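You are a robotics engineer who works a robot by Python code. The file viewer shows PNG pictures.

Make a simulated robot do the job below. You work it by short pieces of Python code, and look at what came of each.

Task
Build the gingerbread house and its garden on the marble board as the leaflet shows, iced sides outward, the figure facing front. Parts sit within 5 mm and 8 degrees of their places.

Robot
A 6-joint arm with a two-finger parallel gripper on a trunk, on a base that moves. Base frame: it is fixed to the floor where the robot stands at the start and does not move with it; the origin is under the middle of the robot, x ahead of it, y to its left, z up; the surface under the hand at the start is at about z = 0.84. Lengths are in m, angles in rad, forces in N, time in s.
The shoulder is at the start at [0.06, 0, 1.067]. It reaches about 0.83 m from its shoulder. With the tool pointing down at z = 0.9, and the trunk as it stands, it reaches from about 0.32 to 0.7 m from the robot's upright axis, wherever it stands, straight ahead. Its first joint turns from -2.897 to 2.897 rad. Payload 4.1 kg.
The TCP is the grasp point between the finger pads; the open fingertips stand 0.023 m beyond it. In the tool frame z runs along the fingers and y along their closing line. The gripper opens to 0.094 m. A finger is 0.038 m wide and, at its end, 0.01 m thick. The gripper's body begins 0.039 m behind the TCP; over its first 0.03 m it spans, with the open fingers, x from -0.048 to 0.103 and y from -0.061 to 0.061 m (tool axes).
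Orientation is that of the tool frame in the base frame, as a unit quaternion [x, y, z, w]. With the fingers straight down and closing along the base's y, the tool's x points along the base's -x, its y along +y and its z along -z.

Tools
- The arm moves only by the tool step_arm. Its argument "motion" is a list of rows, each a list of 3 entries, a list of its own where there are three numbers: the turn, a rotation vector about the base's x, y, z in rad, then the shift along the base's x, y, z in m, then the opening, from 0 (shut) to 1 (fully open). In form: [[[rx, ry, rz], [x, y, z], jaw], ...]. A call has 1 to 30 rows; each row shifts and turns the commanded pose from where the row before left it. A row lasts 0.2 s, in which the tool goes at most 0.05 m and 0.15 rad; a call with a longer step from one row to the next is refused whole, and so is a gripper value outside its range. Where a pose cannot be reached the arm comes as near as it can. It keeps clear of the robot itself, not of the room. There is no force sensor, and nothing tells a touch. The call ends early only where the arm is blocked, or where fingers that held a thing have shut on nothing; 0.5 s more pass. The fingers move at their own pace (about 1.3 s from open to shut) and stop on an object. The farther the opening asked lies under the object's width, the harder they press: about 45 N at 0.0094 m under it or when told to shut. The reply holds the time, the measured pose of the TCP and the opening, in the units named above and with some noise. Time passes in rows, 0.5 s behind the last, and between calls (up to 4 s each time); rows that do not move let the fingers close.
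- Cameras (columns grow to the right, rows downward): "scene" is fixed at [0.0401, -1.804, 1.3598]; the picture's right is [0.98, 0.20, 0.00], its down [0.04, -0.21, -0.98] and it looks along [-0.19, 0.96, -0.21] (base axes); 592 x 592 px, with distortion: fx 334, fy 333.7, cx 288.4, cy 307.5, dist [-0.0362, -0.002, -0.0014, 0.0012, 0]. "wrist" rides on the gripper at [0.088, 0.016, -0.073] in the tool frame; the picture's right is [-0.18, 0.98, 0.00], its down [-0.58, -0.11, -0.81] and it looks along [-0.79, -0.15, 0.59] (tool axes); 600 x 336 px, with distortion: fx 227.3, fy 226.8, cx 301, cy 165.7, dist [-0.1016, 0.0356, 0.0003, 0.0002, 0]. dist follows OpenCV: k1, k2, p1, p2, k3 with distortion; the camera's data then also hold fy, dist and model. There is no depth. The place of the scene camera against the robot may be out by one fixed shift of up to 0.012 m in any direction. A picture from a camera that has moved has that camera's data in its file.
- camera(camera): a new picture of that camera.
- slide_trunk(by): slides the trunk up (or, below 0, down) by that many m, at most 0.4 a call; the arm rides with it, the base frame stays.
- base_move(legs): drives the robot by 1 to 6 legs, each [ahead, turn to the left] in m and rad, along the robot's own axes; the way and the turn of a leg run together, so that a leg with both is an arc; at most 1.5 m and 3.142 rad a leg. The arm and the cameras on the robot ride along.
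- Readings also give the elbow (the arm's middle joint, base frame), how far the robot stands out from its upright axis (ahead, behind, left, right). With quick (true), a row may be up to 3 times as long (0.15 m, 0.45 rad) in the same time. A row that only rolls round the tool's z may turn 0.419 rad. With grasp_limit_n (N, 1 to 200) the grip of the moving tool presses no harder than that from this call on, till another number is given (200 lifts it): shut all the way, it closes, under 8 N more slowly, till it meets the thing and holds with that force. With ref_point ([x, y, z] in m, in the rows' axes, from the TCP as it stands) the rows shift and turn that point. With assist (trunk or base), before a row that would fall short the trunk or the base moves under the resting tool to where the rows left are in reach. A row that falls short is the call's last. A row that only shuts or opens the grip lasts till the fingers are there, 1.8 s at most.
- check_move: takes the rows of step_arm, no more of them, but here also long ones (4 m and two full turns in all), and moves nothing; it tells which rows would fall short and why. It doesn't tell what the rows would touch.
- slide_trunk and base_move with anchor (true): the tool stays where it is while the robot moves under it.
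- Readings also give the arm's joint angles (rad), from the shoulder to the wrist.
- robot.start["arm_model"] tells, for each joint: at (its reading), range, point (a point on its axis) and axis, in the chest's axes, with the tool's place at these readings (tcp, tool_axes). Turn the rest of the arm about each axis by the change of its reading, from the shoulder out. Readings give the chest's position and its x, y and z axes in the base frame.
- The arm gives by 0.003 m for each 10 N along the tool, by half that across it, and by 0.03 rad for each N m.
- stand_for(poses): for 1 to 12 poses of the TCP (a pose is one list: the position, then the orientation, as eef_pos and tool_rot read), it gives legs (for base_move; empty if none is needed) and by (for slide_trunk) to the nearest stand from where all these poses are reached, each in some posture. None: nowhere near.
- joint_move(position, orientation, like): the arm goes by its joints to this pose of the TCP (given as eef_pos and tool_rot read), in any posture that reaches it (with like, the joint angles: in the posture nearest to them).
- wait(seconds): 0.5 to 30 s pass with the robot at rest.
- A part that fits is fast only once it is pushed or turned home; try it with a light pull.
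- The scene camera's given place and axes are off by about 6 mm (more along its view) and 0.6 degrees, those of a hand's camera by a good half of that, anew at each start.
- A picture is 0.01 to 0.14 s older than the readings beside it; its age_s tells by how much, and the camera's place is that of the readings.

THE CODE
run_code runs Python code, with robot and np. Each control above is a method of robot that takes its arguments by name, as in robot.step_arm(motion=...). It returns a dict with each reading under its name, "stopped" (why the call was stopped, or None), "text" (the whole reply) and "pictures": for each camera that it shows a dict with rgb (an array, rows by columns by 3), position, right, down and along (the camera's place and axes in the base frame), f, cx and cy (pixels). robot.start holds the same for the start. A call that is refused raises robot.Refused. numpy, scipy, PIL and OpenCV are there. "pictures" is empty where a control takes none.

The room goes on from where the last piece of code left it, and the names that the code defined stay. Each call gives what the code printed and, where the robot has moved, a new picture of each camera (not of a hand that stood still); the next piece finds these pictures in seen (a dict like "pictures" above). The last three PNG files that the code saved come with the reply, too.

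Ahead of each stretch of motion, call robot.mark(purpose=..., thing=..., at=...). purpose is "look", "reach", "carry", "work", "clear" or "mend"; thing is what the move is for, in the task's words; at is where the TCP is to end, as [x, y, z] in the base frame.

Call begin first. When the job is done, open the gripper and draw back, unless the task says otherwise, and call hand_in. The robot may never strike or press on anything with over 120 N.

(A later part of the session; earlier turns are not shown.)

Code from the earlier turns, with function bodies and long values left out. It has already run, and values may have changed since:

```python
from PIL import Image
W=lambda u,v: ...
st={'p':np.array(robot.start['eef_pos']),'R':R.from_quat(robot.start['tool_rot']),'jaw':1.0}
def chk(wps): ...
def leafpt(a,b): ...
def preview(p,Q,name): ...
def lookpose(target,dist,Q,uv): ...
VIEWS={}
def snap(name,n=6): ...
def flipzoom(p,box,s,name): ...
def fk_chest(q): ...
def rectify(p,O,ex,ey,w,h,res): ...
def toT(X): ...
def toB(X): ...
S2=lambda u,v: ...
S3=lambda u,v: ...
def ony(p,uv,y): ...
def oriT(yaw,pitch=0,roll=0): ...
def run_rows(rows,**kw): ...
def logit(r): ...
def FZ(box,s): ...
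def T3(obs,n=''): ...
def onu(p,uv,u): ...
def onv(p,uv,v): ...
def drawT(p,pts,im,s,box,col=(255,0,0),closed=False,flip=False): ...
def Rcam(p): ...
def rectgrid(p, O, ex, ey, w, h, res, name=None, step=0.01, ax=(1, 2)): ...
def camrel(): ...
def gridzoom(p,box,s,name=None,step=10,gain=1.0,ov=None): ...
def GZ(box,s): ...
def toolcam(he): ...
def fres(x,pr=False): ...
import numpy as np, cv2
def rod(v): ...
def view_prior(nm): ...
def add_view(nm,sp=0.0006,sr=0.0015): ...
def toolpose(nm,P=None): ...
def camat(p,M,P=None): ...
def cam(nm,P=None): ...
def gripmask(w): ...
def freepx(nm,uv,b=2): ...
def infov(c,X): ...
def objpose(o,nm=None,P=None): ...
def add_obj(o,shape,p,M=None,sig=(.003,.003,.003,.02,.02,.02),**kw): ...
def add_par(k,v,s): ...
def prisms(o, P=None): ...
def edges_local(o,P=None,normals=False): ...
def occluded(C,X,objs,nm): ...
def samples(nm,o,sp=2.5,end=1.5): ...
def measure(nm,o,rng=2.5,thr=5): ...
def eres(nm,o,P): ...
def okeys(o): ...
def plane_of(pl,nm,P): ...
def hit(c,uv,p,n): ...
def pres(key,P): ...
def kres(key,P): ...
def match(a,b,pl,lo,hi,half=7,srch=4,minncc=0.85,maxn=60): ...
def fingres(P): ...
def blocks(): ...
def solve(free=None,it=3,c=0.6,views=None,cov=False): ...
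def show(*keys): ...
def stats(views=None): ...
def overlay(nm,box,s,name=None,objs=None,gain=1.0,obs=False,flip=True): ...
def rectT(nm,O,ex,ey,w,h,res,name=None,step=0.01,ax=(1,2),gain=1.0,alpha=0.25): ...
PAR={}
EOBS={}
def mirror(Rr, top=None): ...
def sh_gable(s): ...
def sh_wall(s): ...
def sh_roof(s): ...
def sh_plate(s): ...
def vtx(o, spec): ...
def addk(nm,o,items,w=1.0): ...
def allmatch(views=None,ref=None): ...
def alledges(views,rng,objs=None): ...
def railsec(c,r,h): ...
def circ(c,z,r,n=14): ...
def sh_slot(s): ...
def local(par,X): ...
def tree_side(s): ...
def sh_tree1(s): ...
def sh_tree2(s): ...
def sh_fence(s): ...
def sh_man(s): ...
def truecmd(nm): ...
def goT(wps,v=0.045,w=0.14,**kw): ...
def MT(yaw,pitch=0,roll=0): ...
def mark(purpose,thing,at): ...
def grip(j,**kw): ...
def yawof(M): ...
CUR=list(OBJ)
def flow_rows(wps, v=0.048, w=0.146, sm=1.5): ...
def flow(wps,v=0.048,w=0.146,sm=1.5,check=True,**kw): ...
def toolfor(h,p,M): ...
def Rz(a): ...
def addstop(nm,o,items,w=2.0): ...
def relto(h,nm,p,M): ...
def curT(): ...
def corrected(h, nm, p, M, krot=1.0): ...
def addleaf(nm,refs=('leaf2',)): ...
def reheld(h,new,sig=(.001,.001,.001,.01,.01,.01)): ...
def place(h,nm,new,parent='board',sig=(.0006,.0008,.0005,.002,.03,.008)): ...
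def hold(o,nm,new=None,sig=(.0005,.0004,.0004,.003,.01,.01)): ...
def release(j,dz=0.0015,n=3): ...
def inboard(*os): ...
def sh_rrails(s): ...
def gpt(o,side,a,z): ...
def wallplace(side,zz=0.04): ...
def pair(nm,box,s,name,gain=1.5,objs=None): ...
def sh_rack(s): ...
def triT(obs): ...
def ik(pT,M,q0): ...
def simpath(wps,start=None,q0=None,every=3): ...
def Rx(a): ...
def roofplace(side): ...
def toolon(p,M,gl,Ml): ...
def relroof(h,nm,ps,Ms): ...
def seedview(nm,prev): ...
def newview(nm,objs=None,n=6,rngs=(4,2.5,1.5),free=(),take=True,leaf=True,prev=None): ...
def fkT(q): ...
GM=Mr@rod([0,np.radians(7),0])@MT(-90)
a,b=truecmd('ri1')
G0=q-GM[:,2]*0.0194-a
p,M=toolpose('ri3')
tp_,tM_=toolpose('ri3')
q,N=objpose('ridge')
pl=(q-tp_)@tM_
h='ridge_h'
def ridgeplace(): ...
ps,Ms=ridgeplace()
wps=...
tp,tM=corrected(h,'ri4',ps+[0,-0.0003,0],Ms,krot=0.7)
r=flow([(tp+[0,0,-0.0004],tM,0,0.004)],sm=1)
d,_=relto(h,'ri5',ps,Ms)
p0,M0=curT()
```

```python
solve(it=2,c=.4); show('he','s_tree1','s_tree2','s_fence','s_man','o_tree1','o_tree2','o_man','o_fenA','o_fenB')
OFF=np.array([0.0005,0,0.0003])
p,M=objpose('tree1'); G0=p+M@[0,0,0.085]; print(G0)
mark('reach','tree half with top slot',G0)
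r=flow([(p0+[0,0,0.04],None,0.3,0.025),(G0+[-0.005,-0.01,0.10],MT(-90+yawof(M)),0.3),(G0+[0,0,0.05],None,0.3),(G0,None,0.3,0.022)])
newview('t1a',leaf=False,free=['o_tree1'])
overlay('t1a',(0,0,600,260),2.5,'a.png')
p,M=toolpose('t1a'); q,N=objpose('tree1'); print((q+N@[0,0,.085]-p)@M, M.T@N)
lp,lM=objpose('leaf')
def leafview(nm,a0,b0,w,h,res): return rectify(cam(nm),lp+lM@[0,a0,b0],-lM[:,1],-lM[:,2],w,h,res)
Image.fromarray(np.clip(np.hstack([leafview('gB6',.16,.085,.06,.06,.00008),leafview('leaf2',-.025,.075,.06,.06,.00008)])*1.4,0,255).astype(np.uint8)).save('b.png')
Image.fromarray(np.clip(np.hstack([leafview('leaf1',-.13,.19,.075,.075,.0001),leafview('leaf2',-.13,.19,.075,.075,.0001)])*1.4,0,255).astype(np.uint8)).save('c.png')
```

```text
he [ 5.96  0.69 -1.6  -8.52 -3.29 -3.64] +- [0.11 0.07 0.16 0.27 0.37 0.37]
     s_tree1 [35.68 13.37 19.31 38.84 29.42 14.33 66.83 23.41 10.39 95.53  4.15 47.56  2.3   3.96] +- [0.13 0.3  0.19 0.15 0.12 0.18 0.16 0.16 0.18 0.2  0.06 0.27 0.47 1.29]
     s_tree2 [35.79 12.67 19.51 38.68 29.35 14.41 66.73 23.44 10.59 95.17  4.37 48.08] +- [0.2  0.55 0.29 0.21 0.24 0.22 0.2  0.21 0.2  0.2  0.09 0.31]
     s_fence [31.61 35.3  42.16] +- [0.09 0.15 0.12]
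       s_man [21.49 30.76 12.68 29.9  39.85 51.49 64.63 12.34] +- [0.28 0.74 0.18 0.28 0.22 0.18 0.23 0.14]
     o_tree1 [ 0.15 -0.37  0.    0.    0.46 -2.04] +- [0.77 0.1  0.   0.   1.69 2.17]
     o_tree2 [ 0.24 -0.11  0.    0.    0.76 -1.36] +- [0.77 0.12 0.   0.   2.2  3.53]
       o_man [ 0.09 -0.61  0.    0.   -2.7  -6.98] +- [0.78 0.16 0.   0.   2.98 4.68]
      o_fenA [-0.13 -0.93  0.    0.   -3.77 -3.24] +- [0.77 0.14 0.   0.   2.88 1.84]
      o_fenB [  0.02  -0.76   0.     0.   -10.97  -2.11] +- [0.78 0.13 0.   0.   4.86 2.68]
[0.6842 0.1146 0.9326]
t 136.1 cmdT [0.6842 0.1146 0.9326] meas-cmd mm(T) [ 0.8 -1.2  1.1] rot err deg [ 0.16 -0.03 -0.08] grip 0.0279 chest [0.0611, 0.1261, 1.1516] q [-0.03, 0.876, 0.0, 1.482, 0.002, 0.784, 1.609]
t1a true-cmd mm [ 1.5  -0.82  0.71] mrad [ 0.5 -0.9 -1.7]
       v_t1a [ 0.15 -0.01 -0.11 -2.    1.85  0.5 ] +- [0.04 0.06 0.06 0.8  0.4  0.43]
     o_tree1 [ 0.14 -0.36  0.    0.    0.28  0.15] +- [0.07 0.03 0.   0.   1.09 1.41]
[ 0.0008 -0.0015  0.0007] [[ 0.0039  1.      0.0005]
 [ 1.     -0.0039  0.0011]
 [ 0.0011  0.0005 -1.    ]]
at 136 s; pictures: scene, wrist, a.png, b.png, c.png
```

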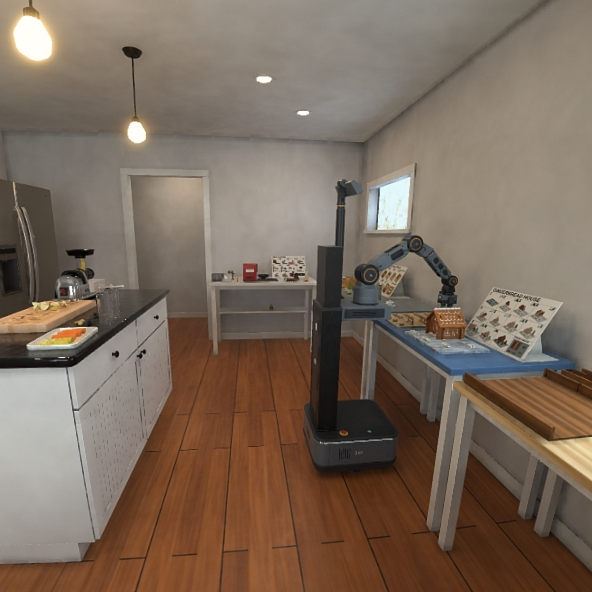

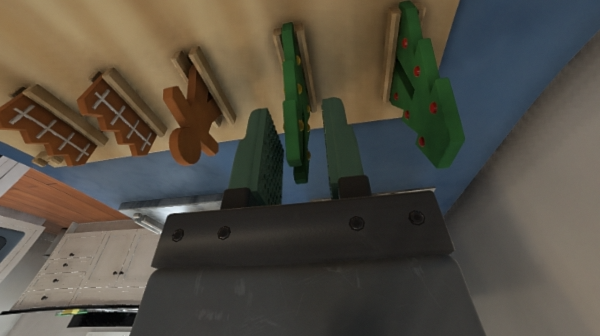

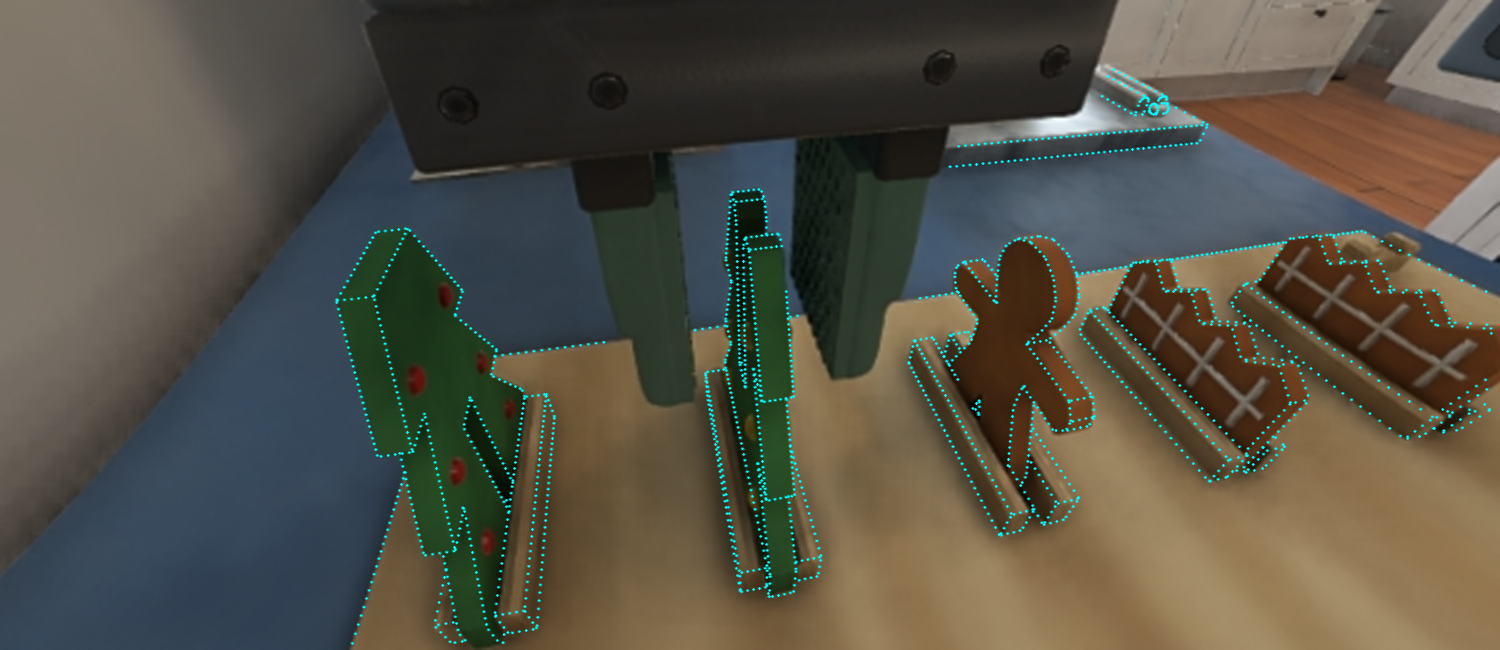

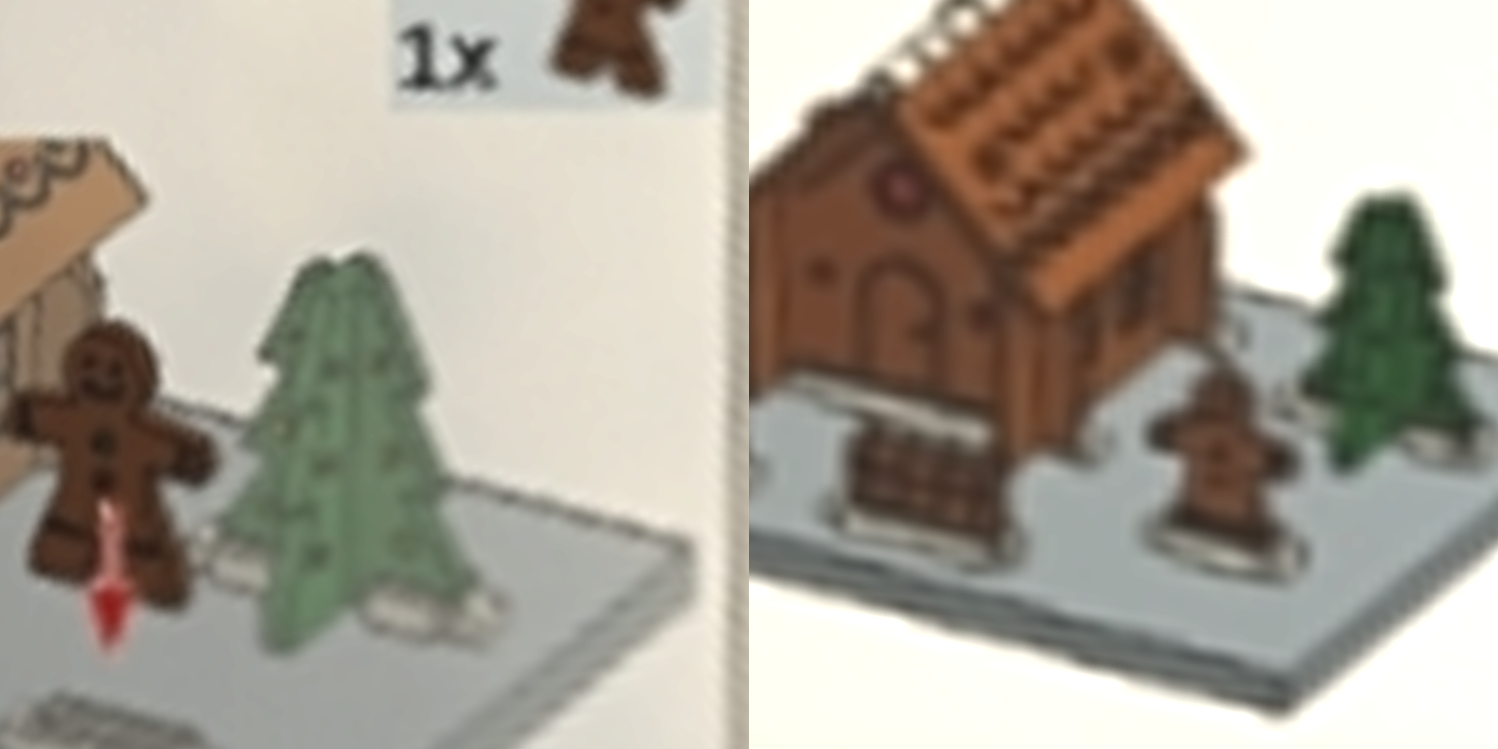

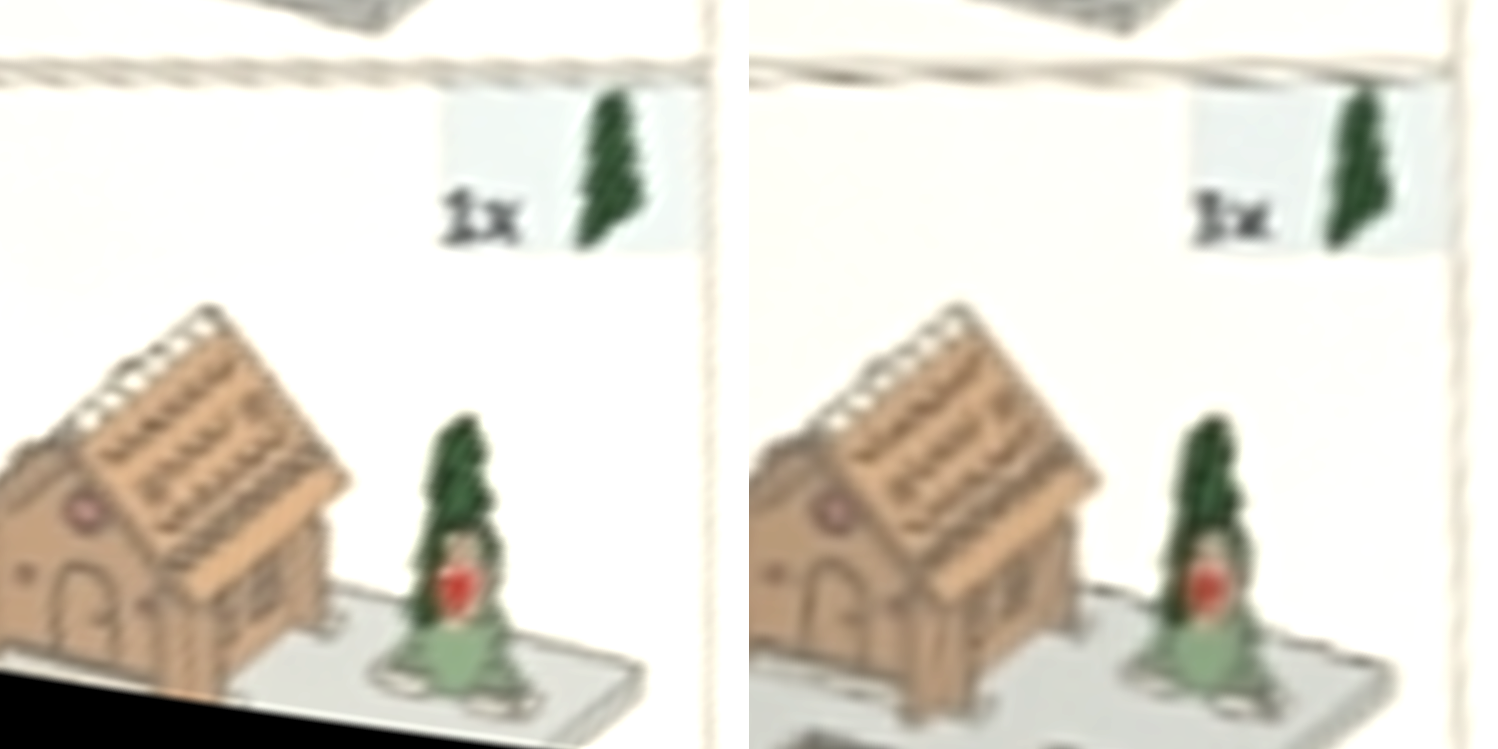

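```python
def rebase(o):
    o=np.array(o,float); st['p']=st['p']+toB(o)
    for v in VIEWS.values(): v['cmd_p']=v['cmd_p']+toB(o)
rebase([0.0011,-0.0004,0.0003])
def closeon(o,nm,zg,lim=20):
    p,M=toolpose(nm); q,N=objpose(o); d=((q+N@[0,0,zg]-p)@M[:,1])*M[:,1]
    rows=([[[0,0,0],toB(d).tolist(),0.15]] if np.linalg.norm(d)>0.0005 else [])+[[[0,0,0],[0,0,0],0]]
    r=run_rows(rows,grasp_limit_n=lim); assert r['grip_width']>0.004
    newview(nm+'g',leaf=False,prev=nm); EOBS.pop((nm+'g',o),None); solve(['v_'+nm+'g'],it=2,c=.4)
    return hold(o,nm+'g')
h=closeon('tree1','t1a',.085); G0=curT()[0]
ZB=np.array([0,0,0.0008])
ps,Ms=objpose('sT'); ps=ps+ZB; tp,tM=toolfor(h,ps,Ms); print(tp)
mark('carry','tree half with top slot',tp)
wps=[(G0+[0,0,0.025],None,0,0.025),([0.683,0.11,1.03],None,0),([0.60,-0.07,1.125],tM,0),([0.535,-0.29,1.115],tM,0),(tp+[0,0,0.07],tM,0),(tp+[0,0,0.024],tM,0,0.022)]
r=flow(wps)
newview('t1b',free=['o_'+h]); relto(h,'t1b',ps,Ms); overlay('t1b',(100,0,600,220),3,'a.png'); pair('t1b',(260,0,350,130),8,'b.png',gain=1.2)
```

```text
t 137.7 cmdT [0.6837 0.1142 0.9329] meas-cmd mm(T) [-1.3 -0.5 -0.7] rot err deg [ 0.16 -0.03 -0.08] grip 0.0065 chest [0.061, 0.1261, 1.1516] q [-0.031, 0.873, 0.0, 1.489, 0.002, 0.778, 1.611]
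t1ag true-cmd mm [ 0.36  0.14 -0.11] mrad [-0.4 -1.4 -1.2]
      v_t1ag [ 0.94  0.41 -0.2  -1.84 -0.13  0.59] +- [0.04 0.07 0.06 0.76 0.42 0.42]
[ 0.5281 -0.334   0.9414]
t 141.7 cmdT [ 0.5281 -0.334   0.9654] meas-cmd mm(T) [-1.8  0.4 -0.8] rot err deg [ 0.18 -0.03 -0.15] grip 0.0065 chest [0.0611, 0.1259, 1.1516] q [0.864, 0.941, 0.0, 1.244, 0.002, 0.958, 0.717]
t1b true-cmd mm [-0.48 -0.14 -0.63] mrad [ 2.9  0.1 -2.5]
       v_t1b [-0.09 -0.29  0.01 -0.66  0.53 -0.35] +- [0.14 0.13 0.08 0.82 0.59 0.61]
   o_tree1_h [ 0.16  0.01  0.05 -0.31 -1.26  4.69] +- [0.16 0.27 0.35 2.7  2.97 5.66]
part vs place: mm [-0.33  0.12 23.42] mrad [ 2.6 -1.2  2.2]
at 142 s; pictures: scene, wrist, a.png, b.png
```

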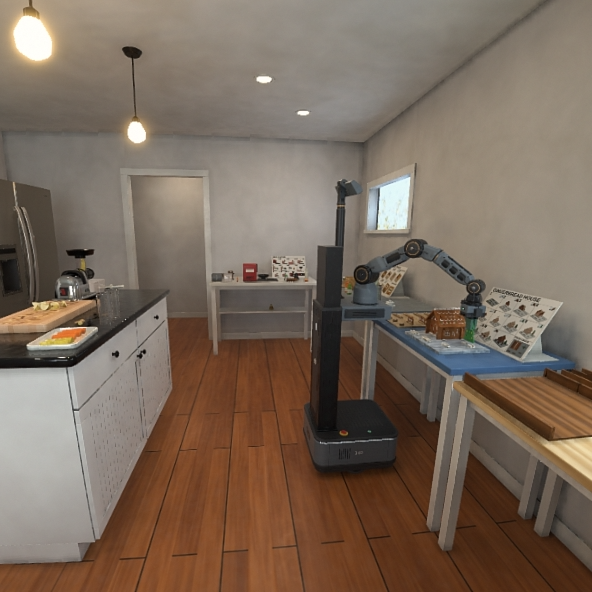

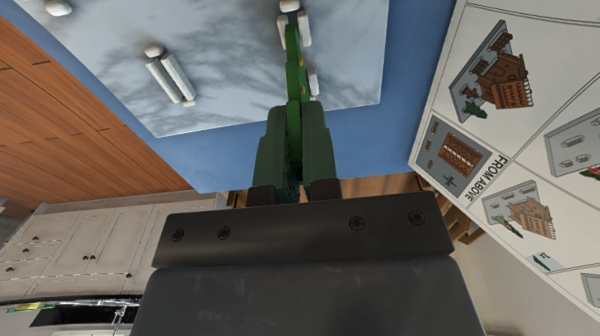

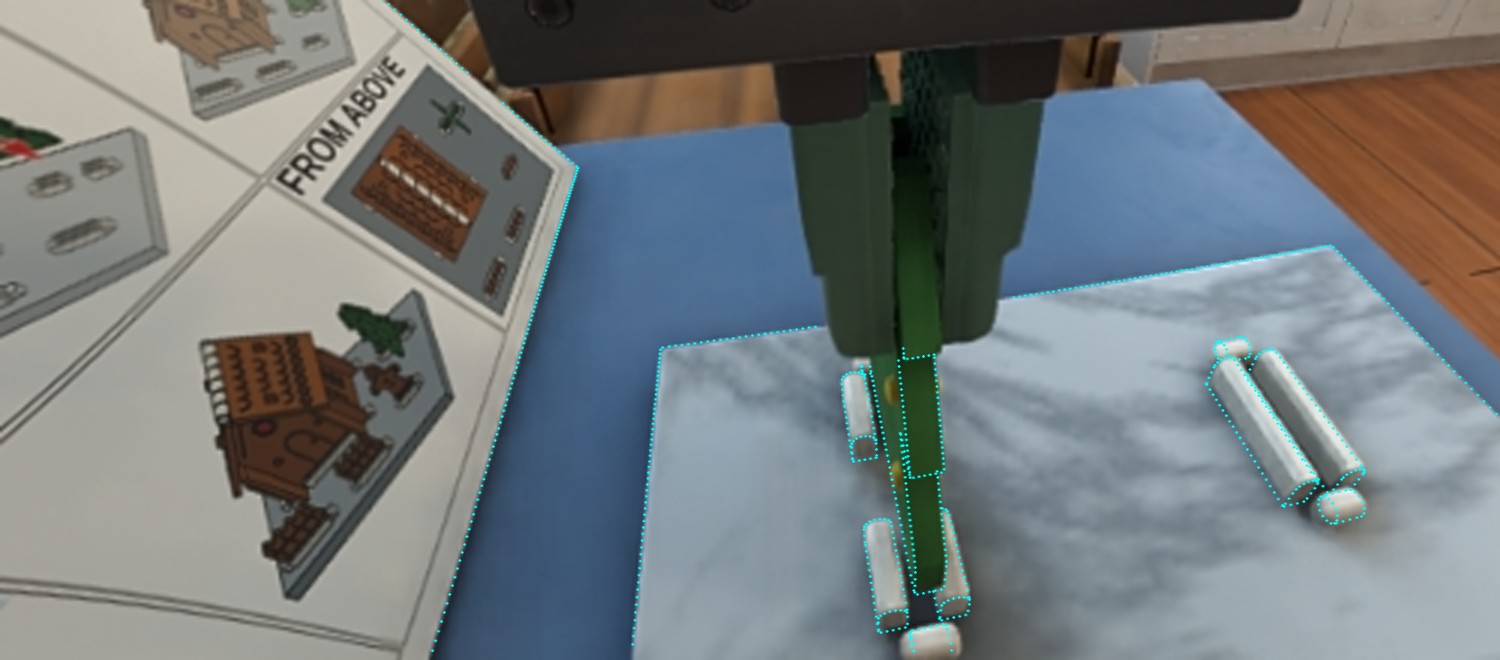

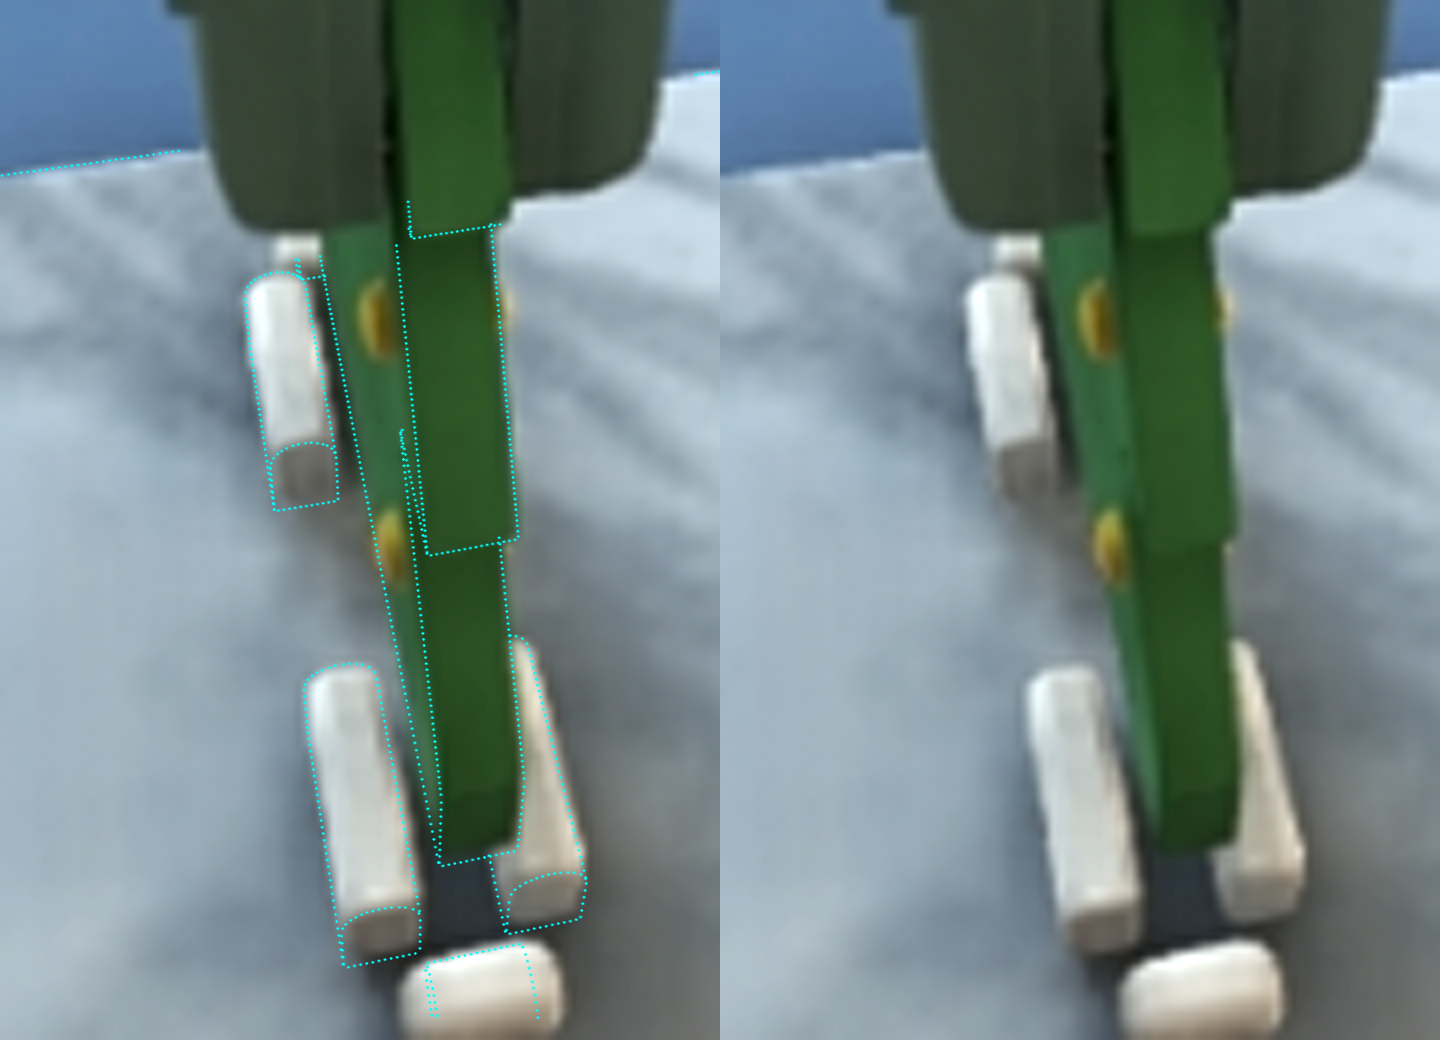

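```python
def seat(h,nm,ps,Ms,new,thing,press=0.002):
    tp,tM=corrected(h,nm,ps,Ms,krot=0.6)
    mark('carry',thing,tp)
    flow([(tp+[0,0,0.015],tM,0,0.008),(tp+[0,0,-press],tM,0,0.005)],sm=1)
    h=reheld(h,h+'2')
    newview(nm+'s',free=['o_'+h],prev=nm); d,_=relto(h,nm+'s',ps,Ms)
    assert d[2]<0.0015
    place(h,nm+'s',new); p0=toolpose(nm+'s')[0]
    mark('clear',thing,p0+[0,0,.08])
    release(0.3,dz=0.001)
    newview(nm+'r',free=['o_'+new],prev=nm); inboard(new); return p0
p0=seat(h,'t1b',ps,Ms,'T1','tree half with top slot')
overlay('t1br',(100,0,600,220),3,'a.png')
p,M=objpose('tree2'); G0=p+M@[0,0,0.097]; print(G0)
```

```text
t 143.2 cmdT [ 0.5285 -0.3339  0.94  ] meas-cmd mm(T) [-0.7  0.3  0.9] rot err deg [ 0.26 -0.1   0.03] grip 0.0065 chest [0.061, 0.126, 1.1516] q [0.864, 0.986, 0.0, 1.236, 0.002, 0.92, 0.717]
t1bs true-cmd mm [-0.47 -0.36  0.96] mrad [ 3.3 -1.9  0.6]
      v_t1bs [-0.56 -0.34 -0.37 -1.53  0.69 -0.17] +- [0.11 0.11 0.07 0.8  0.54 0.59]
  o_tree1_h2 [-0.15  0.33  0.33  0.01  3.63 -1.91] +- [0.21 0.61 0.83 7.9  3.92 6.35]
part vs place: mm [ 0.03  0.24 -0.09] mrad [1.6 1.7 0.2]
t 143.8 cmdT [ 0.5285 -0.3339  0.941 ] meas-cmd mm(T) [-0.6  0.2 -0.2] rot err deg [ 0.26 -0.1   0.03] grip 0.0278 chest [0.0611, 0.126, 1.1515] q [0.864, 0.986, 0.0, 1.236, 0.002, 0.92, 0.717]
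t1br true-cmd mm [-0.47 -0.4  -0.14] mrad [ 3.3 -1.8  0.6]
      v_t1br [-0.63 -0.29 -0.37 -1.51  0.71 -0.21] +- [0.11 0.11 0.07 0.79 0.54 0.58]
        o_T1 [ 0.09 -0.   -0.12  0.32 -2.05  2.75] +- [0.15 0.36 0.27 1.92 1.82 2.71]
T1 [  60.08 -104.77    0.59] [ 1.9 -0.3  2.9]
[0.7582 0.1138 0.9446]
at 144 s; pictures: scene, wrist, a.png
```

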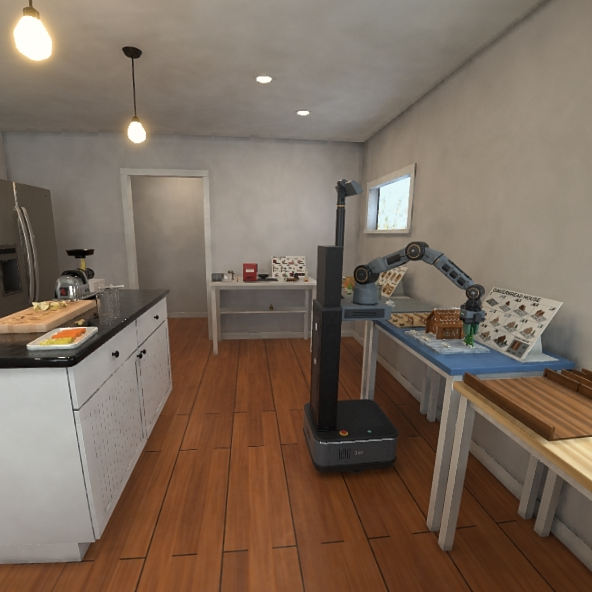

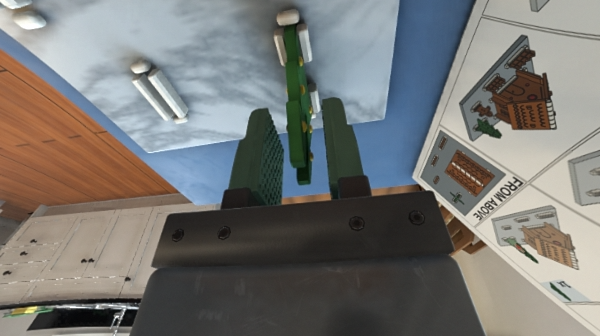

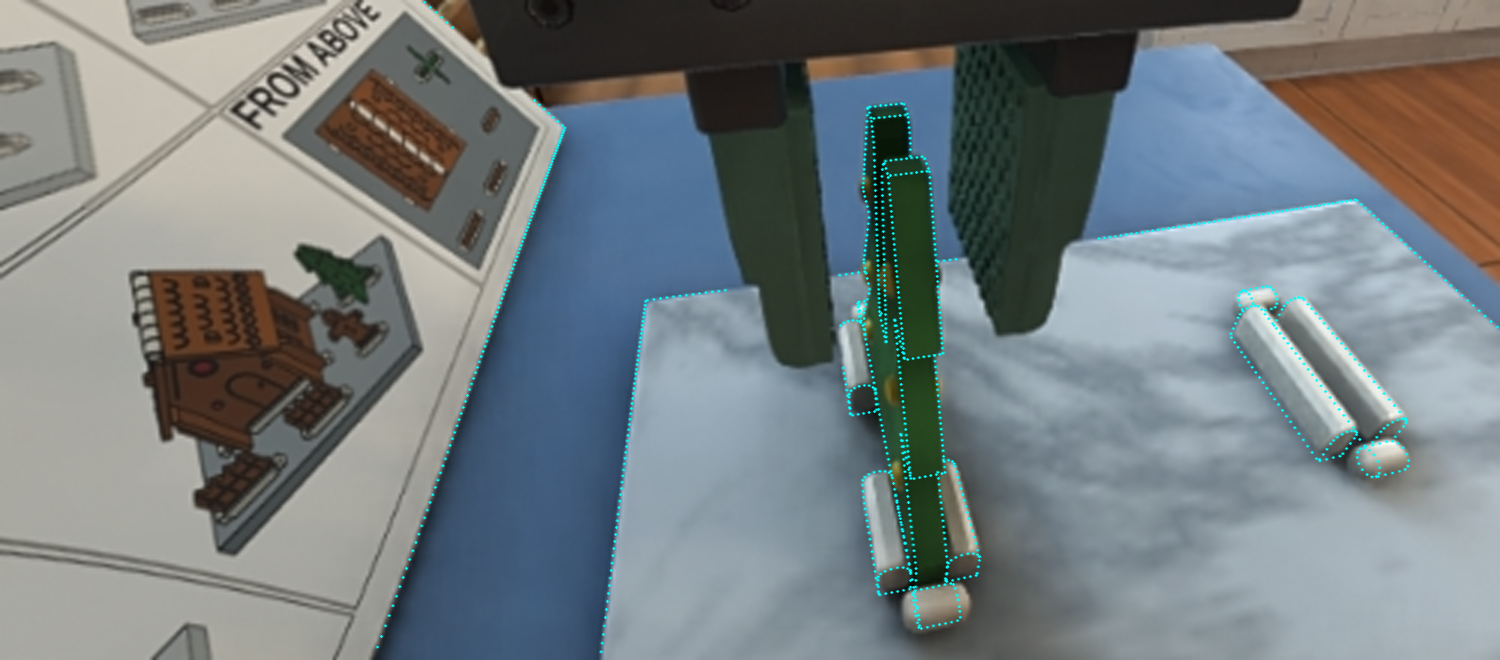

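```python
p,M=objpose('tree2'); gl=np.array([0,-0.0255,0.078]); G0=p+M@gl
mark('reach','tree half with bottom slot',G0)
r=flow([(p0+[0,0,0.04],None,0.3,0.03),(p0+[0.003,0.02,0.12],None,0.3),([0.60,-0.08,1.065],None,0.3),(G0+[-0.004,-0.004,0.10],MT(-90+yawof(M)),0.3),(G0+[0,0,0.055],None,0.3),(G0,None,0.3,0.022)])
newview('t2a',leaf=False,free=['o_tree2'])
overlay('t2a',(0,0,600,260),2.5,'a.png'); pair('t2a',(250,0,340,160),8,'b.png',gain=1.5)
p,M=toolpose('t2a'); q,N=objpose('tree2'); print((q+N@gl-p)@M, M.T@N)
```

```text
t 147.9 cmdT [0.7579 0.0883 0.9256] meas-cmd mm(T) [-0.3 -0.5 -0.9] rot err deg [-0.25 -0.04 -0.12] grip 0.0278 chest [0.061, 0.126, 1.1516] q [0.016, 1.117, 0.0, 1.031, -0.003, 0.993, 1.567]
t2a true-cmd mm [ 0.02 -0.51 -0.35] mrad [-3.6 -0.3 -2.9]
       v_t2a [ 0.08  0.24  0.2   0.5   1.3  -0.65] +- [0.05 0.1  0.1  0.66 0.53 0.39]
     o_tree2 [ 0.23 -0.11  0.    0.    1.   -0.3 ] +- [0.06 0.04 0.   0.   0.83 1.31]
[ 0.0005  0.     -0.0004] [[ 0.0039  1.     -0.0036]
 [ 1.     -0.0039  0.0014]
 [ 0.0014 -0.0036 -1.    ]]
at 148 s; pictures: scene, wrist, a.png, b.png
```

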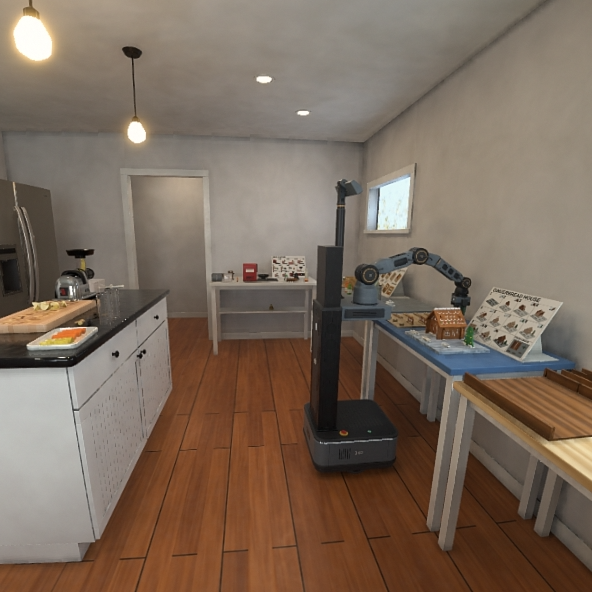

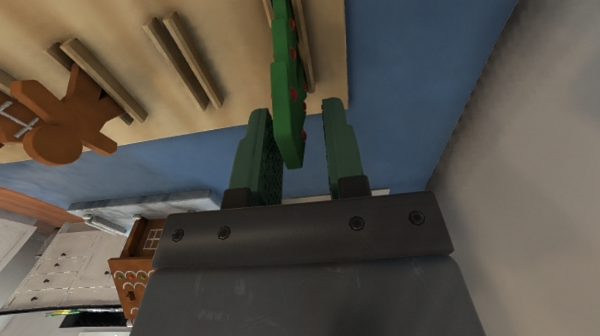

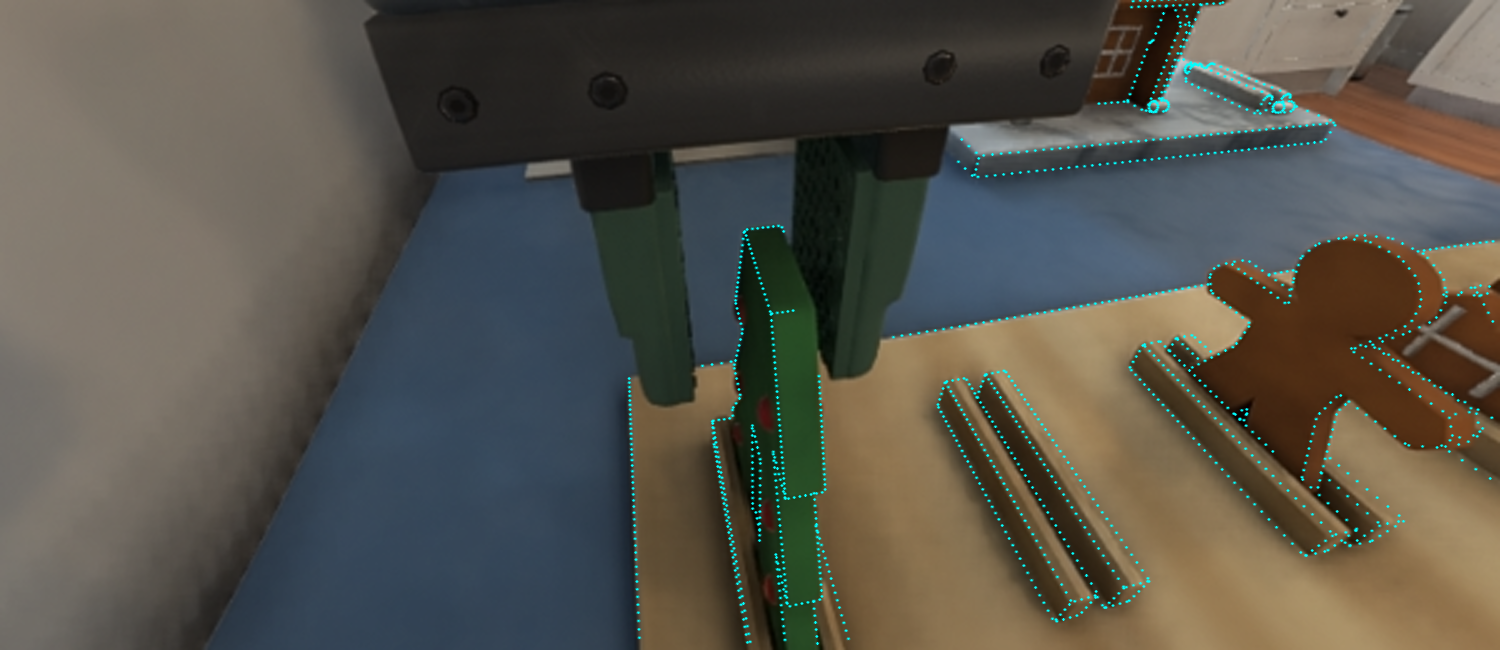

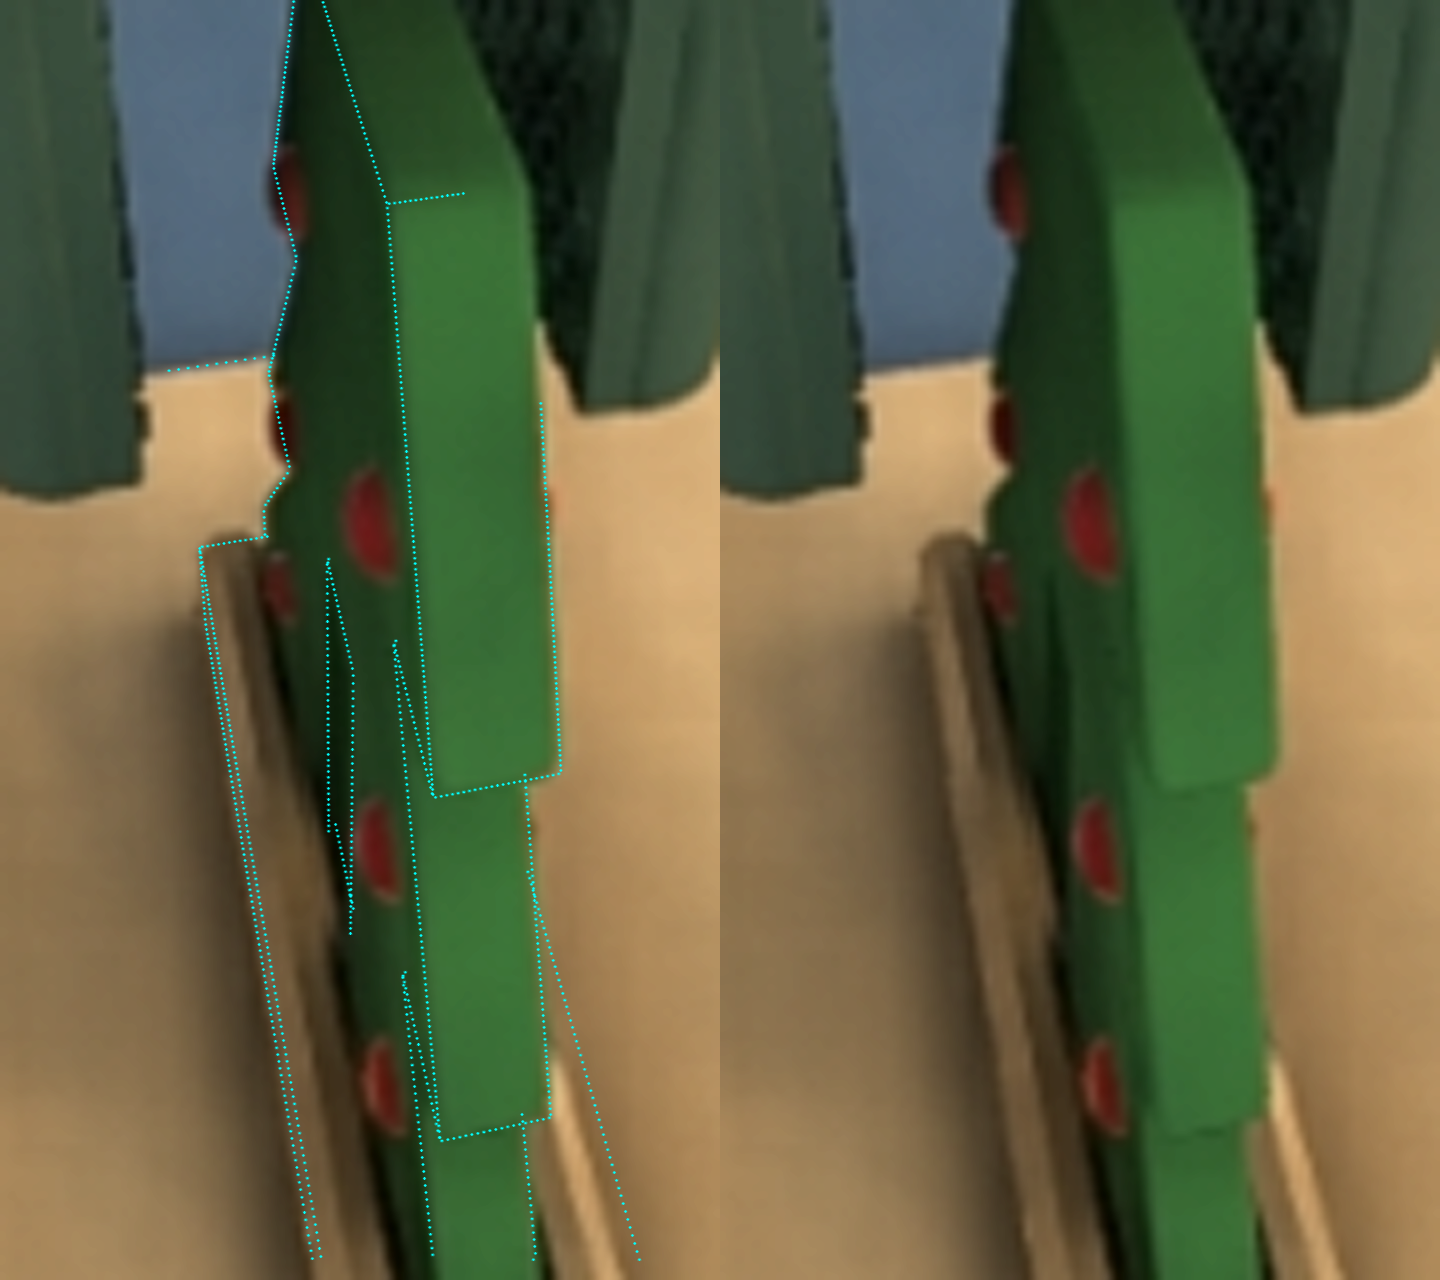

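```python
h=closeon('tree2','t2a',.078); G0=curT()[0]
def treeplace():
    p,M=objpose('T1'); return p+M@[0,0,.048]-[0,0,.048],Rz(yawof(M)+90)
ps,Ms=treeplace(); tp,tM=toolfor(h,ps,Ms); print(tp)
mark('carry','tree half with bottom slot',tp)
wps=[(G0+[0,0,0.025],None,0,0.025),([0.75,0.085,1.02],None,0),([0.62,-0.07,1.12],MT(-55),0),([0.557,-0.30,1.11],tM,0),(tp+[0,0,0.13],tM,0),(tp+[0,0,0.104],tM,0,0.02)]
r=flow(wps)
newview('t2b',free=['o_'+h,'o_T1']); ps,Ms=treeplace(); relto(h,'t2b',ps,Ms); inboard('T1'); overlay('t2b',(100,0,600,220),3,'a.png'); pair('t2b',(260,0,350,130),8,'b.png',gain=1.4)
```

```text
t 149.7 cmdT [0.7579 0.0883 0.9256] meas-cmd mm(T) [-0.1 -0.3 -1.1] rot err deg [-0.25 -0.04 -0.12] grip 0.0064 chest [0.061, 0.1261, 1.1516] q [0.016, 1.117, 0.0, 1.03, -0.003, 0.993, 1.569]
t2ag true-cmd mm [-0.07 -0.28 -0.3 ] mrad [-4.3 -1.6 -2.3]
      v_t2ag [-0.14  0.26  0.39 -0.01  0.16 -0.09] +- [0.05 0.1  0.11 0.67 0.55 0.39]
[ 0.5539 -0.3338  0.9338]
t 153.8 cmdT [ 0.5539 -0.3338  1.0378] meas-cmd mm(T) [-1.2 -0.9  0.4] rot err deg [0.21 0.11 0.26] grip 0.0063 chest [0.061, 0.126, 1.1516] q [0.833, 0.883, 0.0, 1.114, 0.005, 1.145, -0.834]
t2b true-cmd mm [-1.01 -0.34  0.51] mrad [4.8 1.1 4.1]
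       v_t2b [ 0.1  -0.05 -0.6   0.69 -0.07  0.01] +- [0.09 0.13 0.09 0.49 0.51 0.39]
   o_tree2_h [-0.11 -0.08 -0.03 -0.4   4.29  1.62] +- [0.09 0.27 0.36 2.62 1.93 3.35]
        o_T1 [ 0.09 -0.45 -0.21  0.03 -2.5   3.49] +- [0.12 0.17 0.14 1.79 1.64 2.37]
part vs place: mm [ -0.98   0.25 104.61] mrad [0.5 0.7 5. ]
T1 [  60.07 -105.21    0.5 ] [ 1.7 -0.8  3.7]
at 154 s; pictures: scene, wrist, a.png, b.png
```

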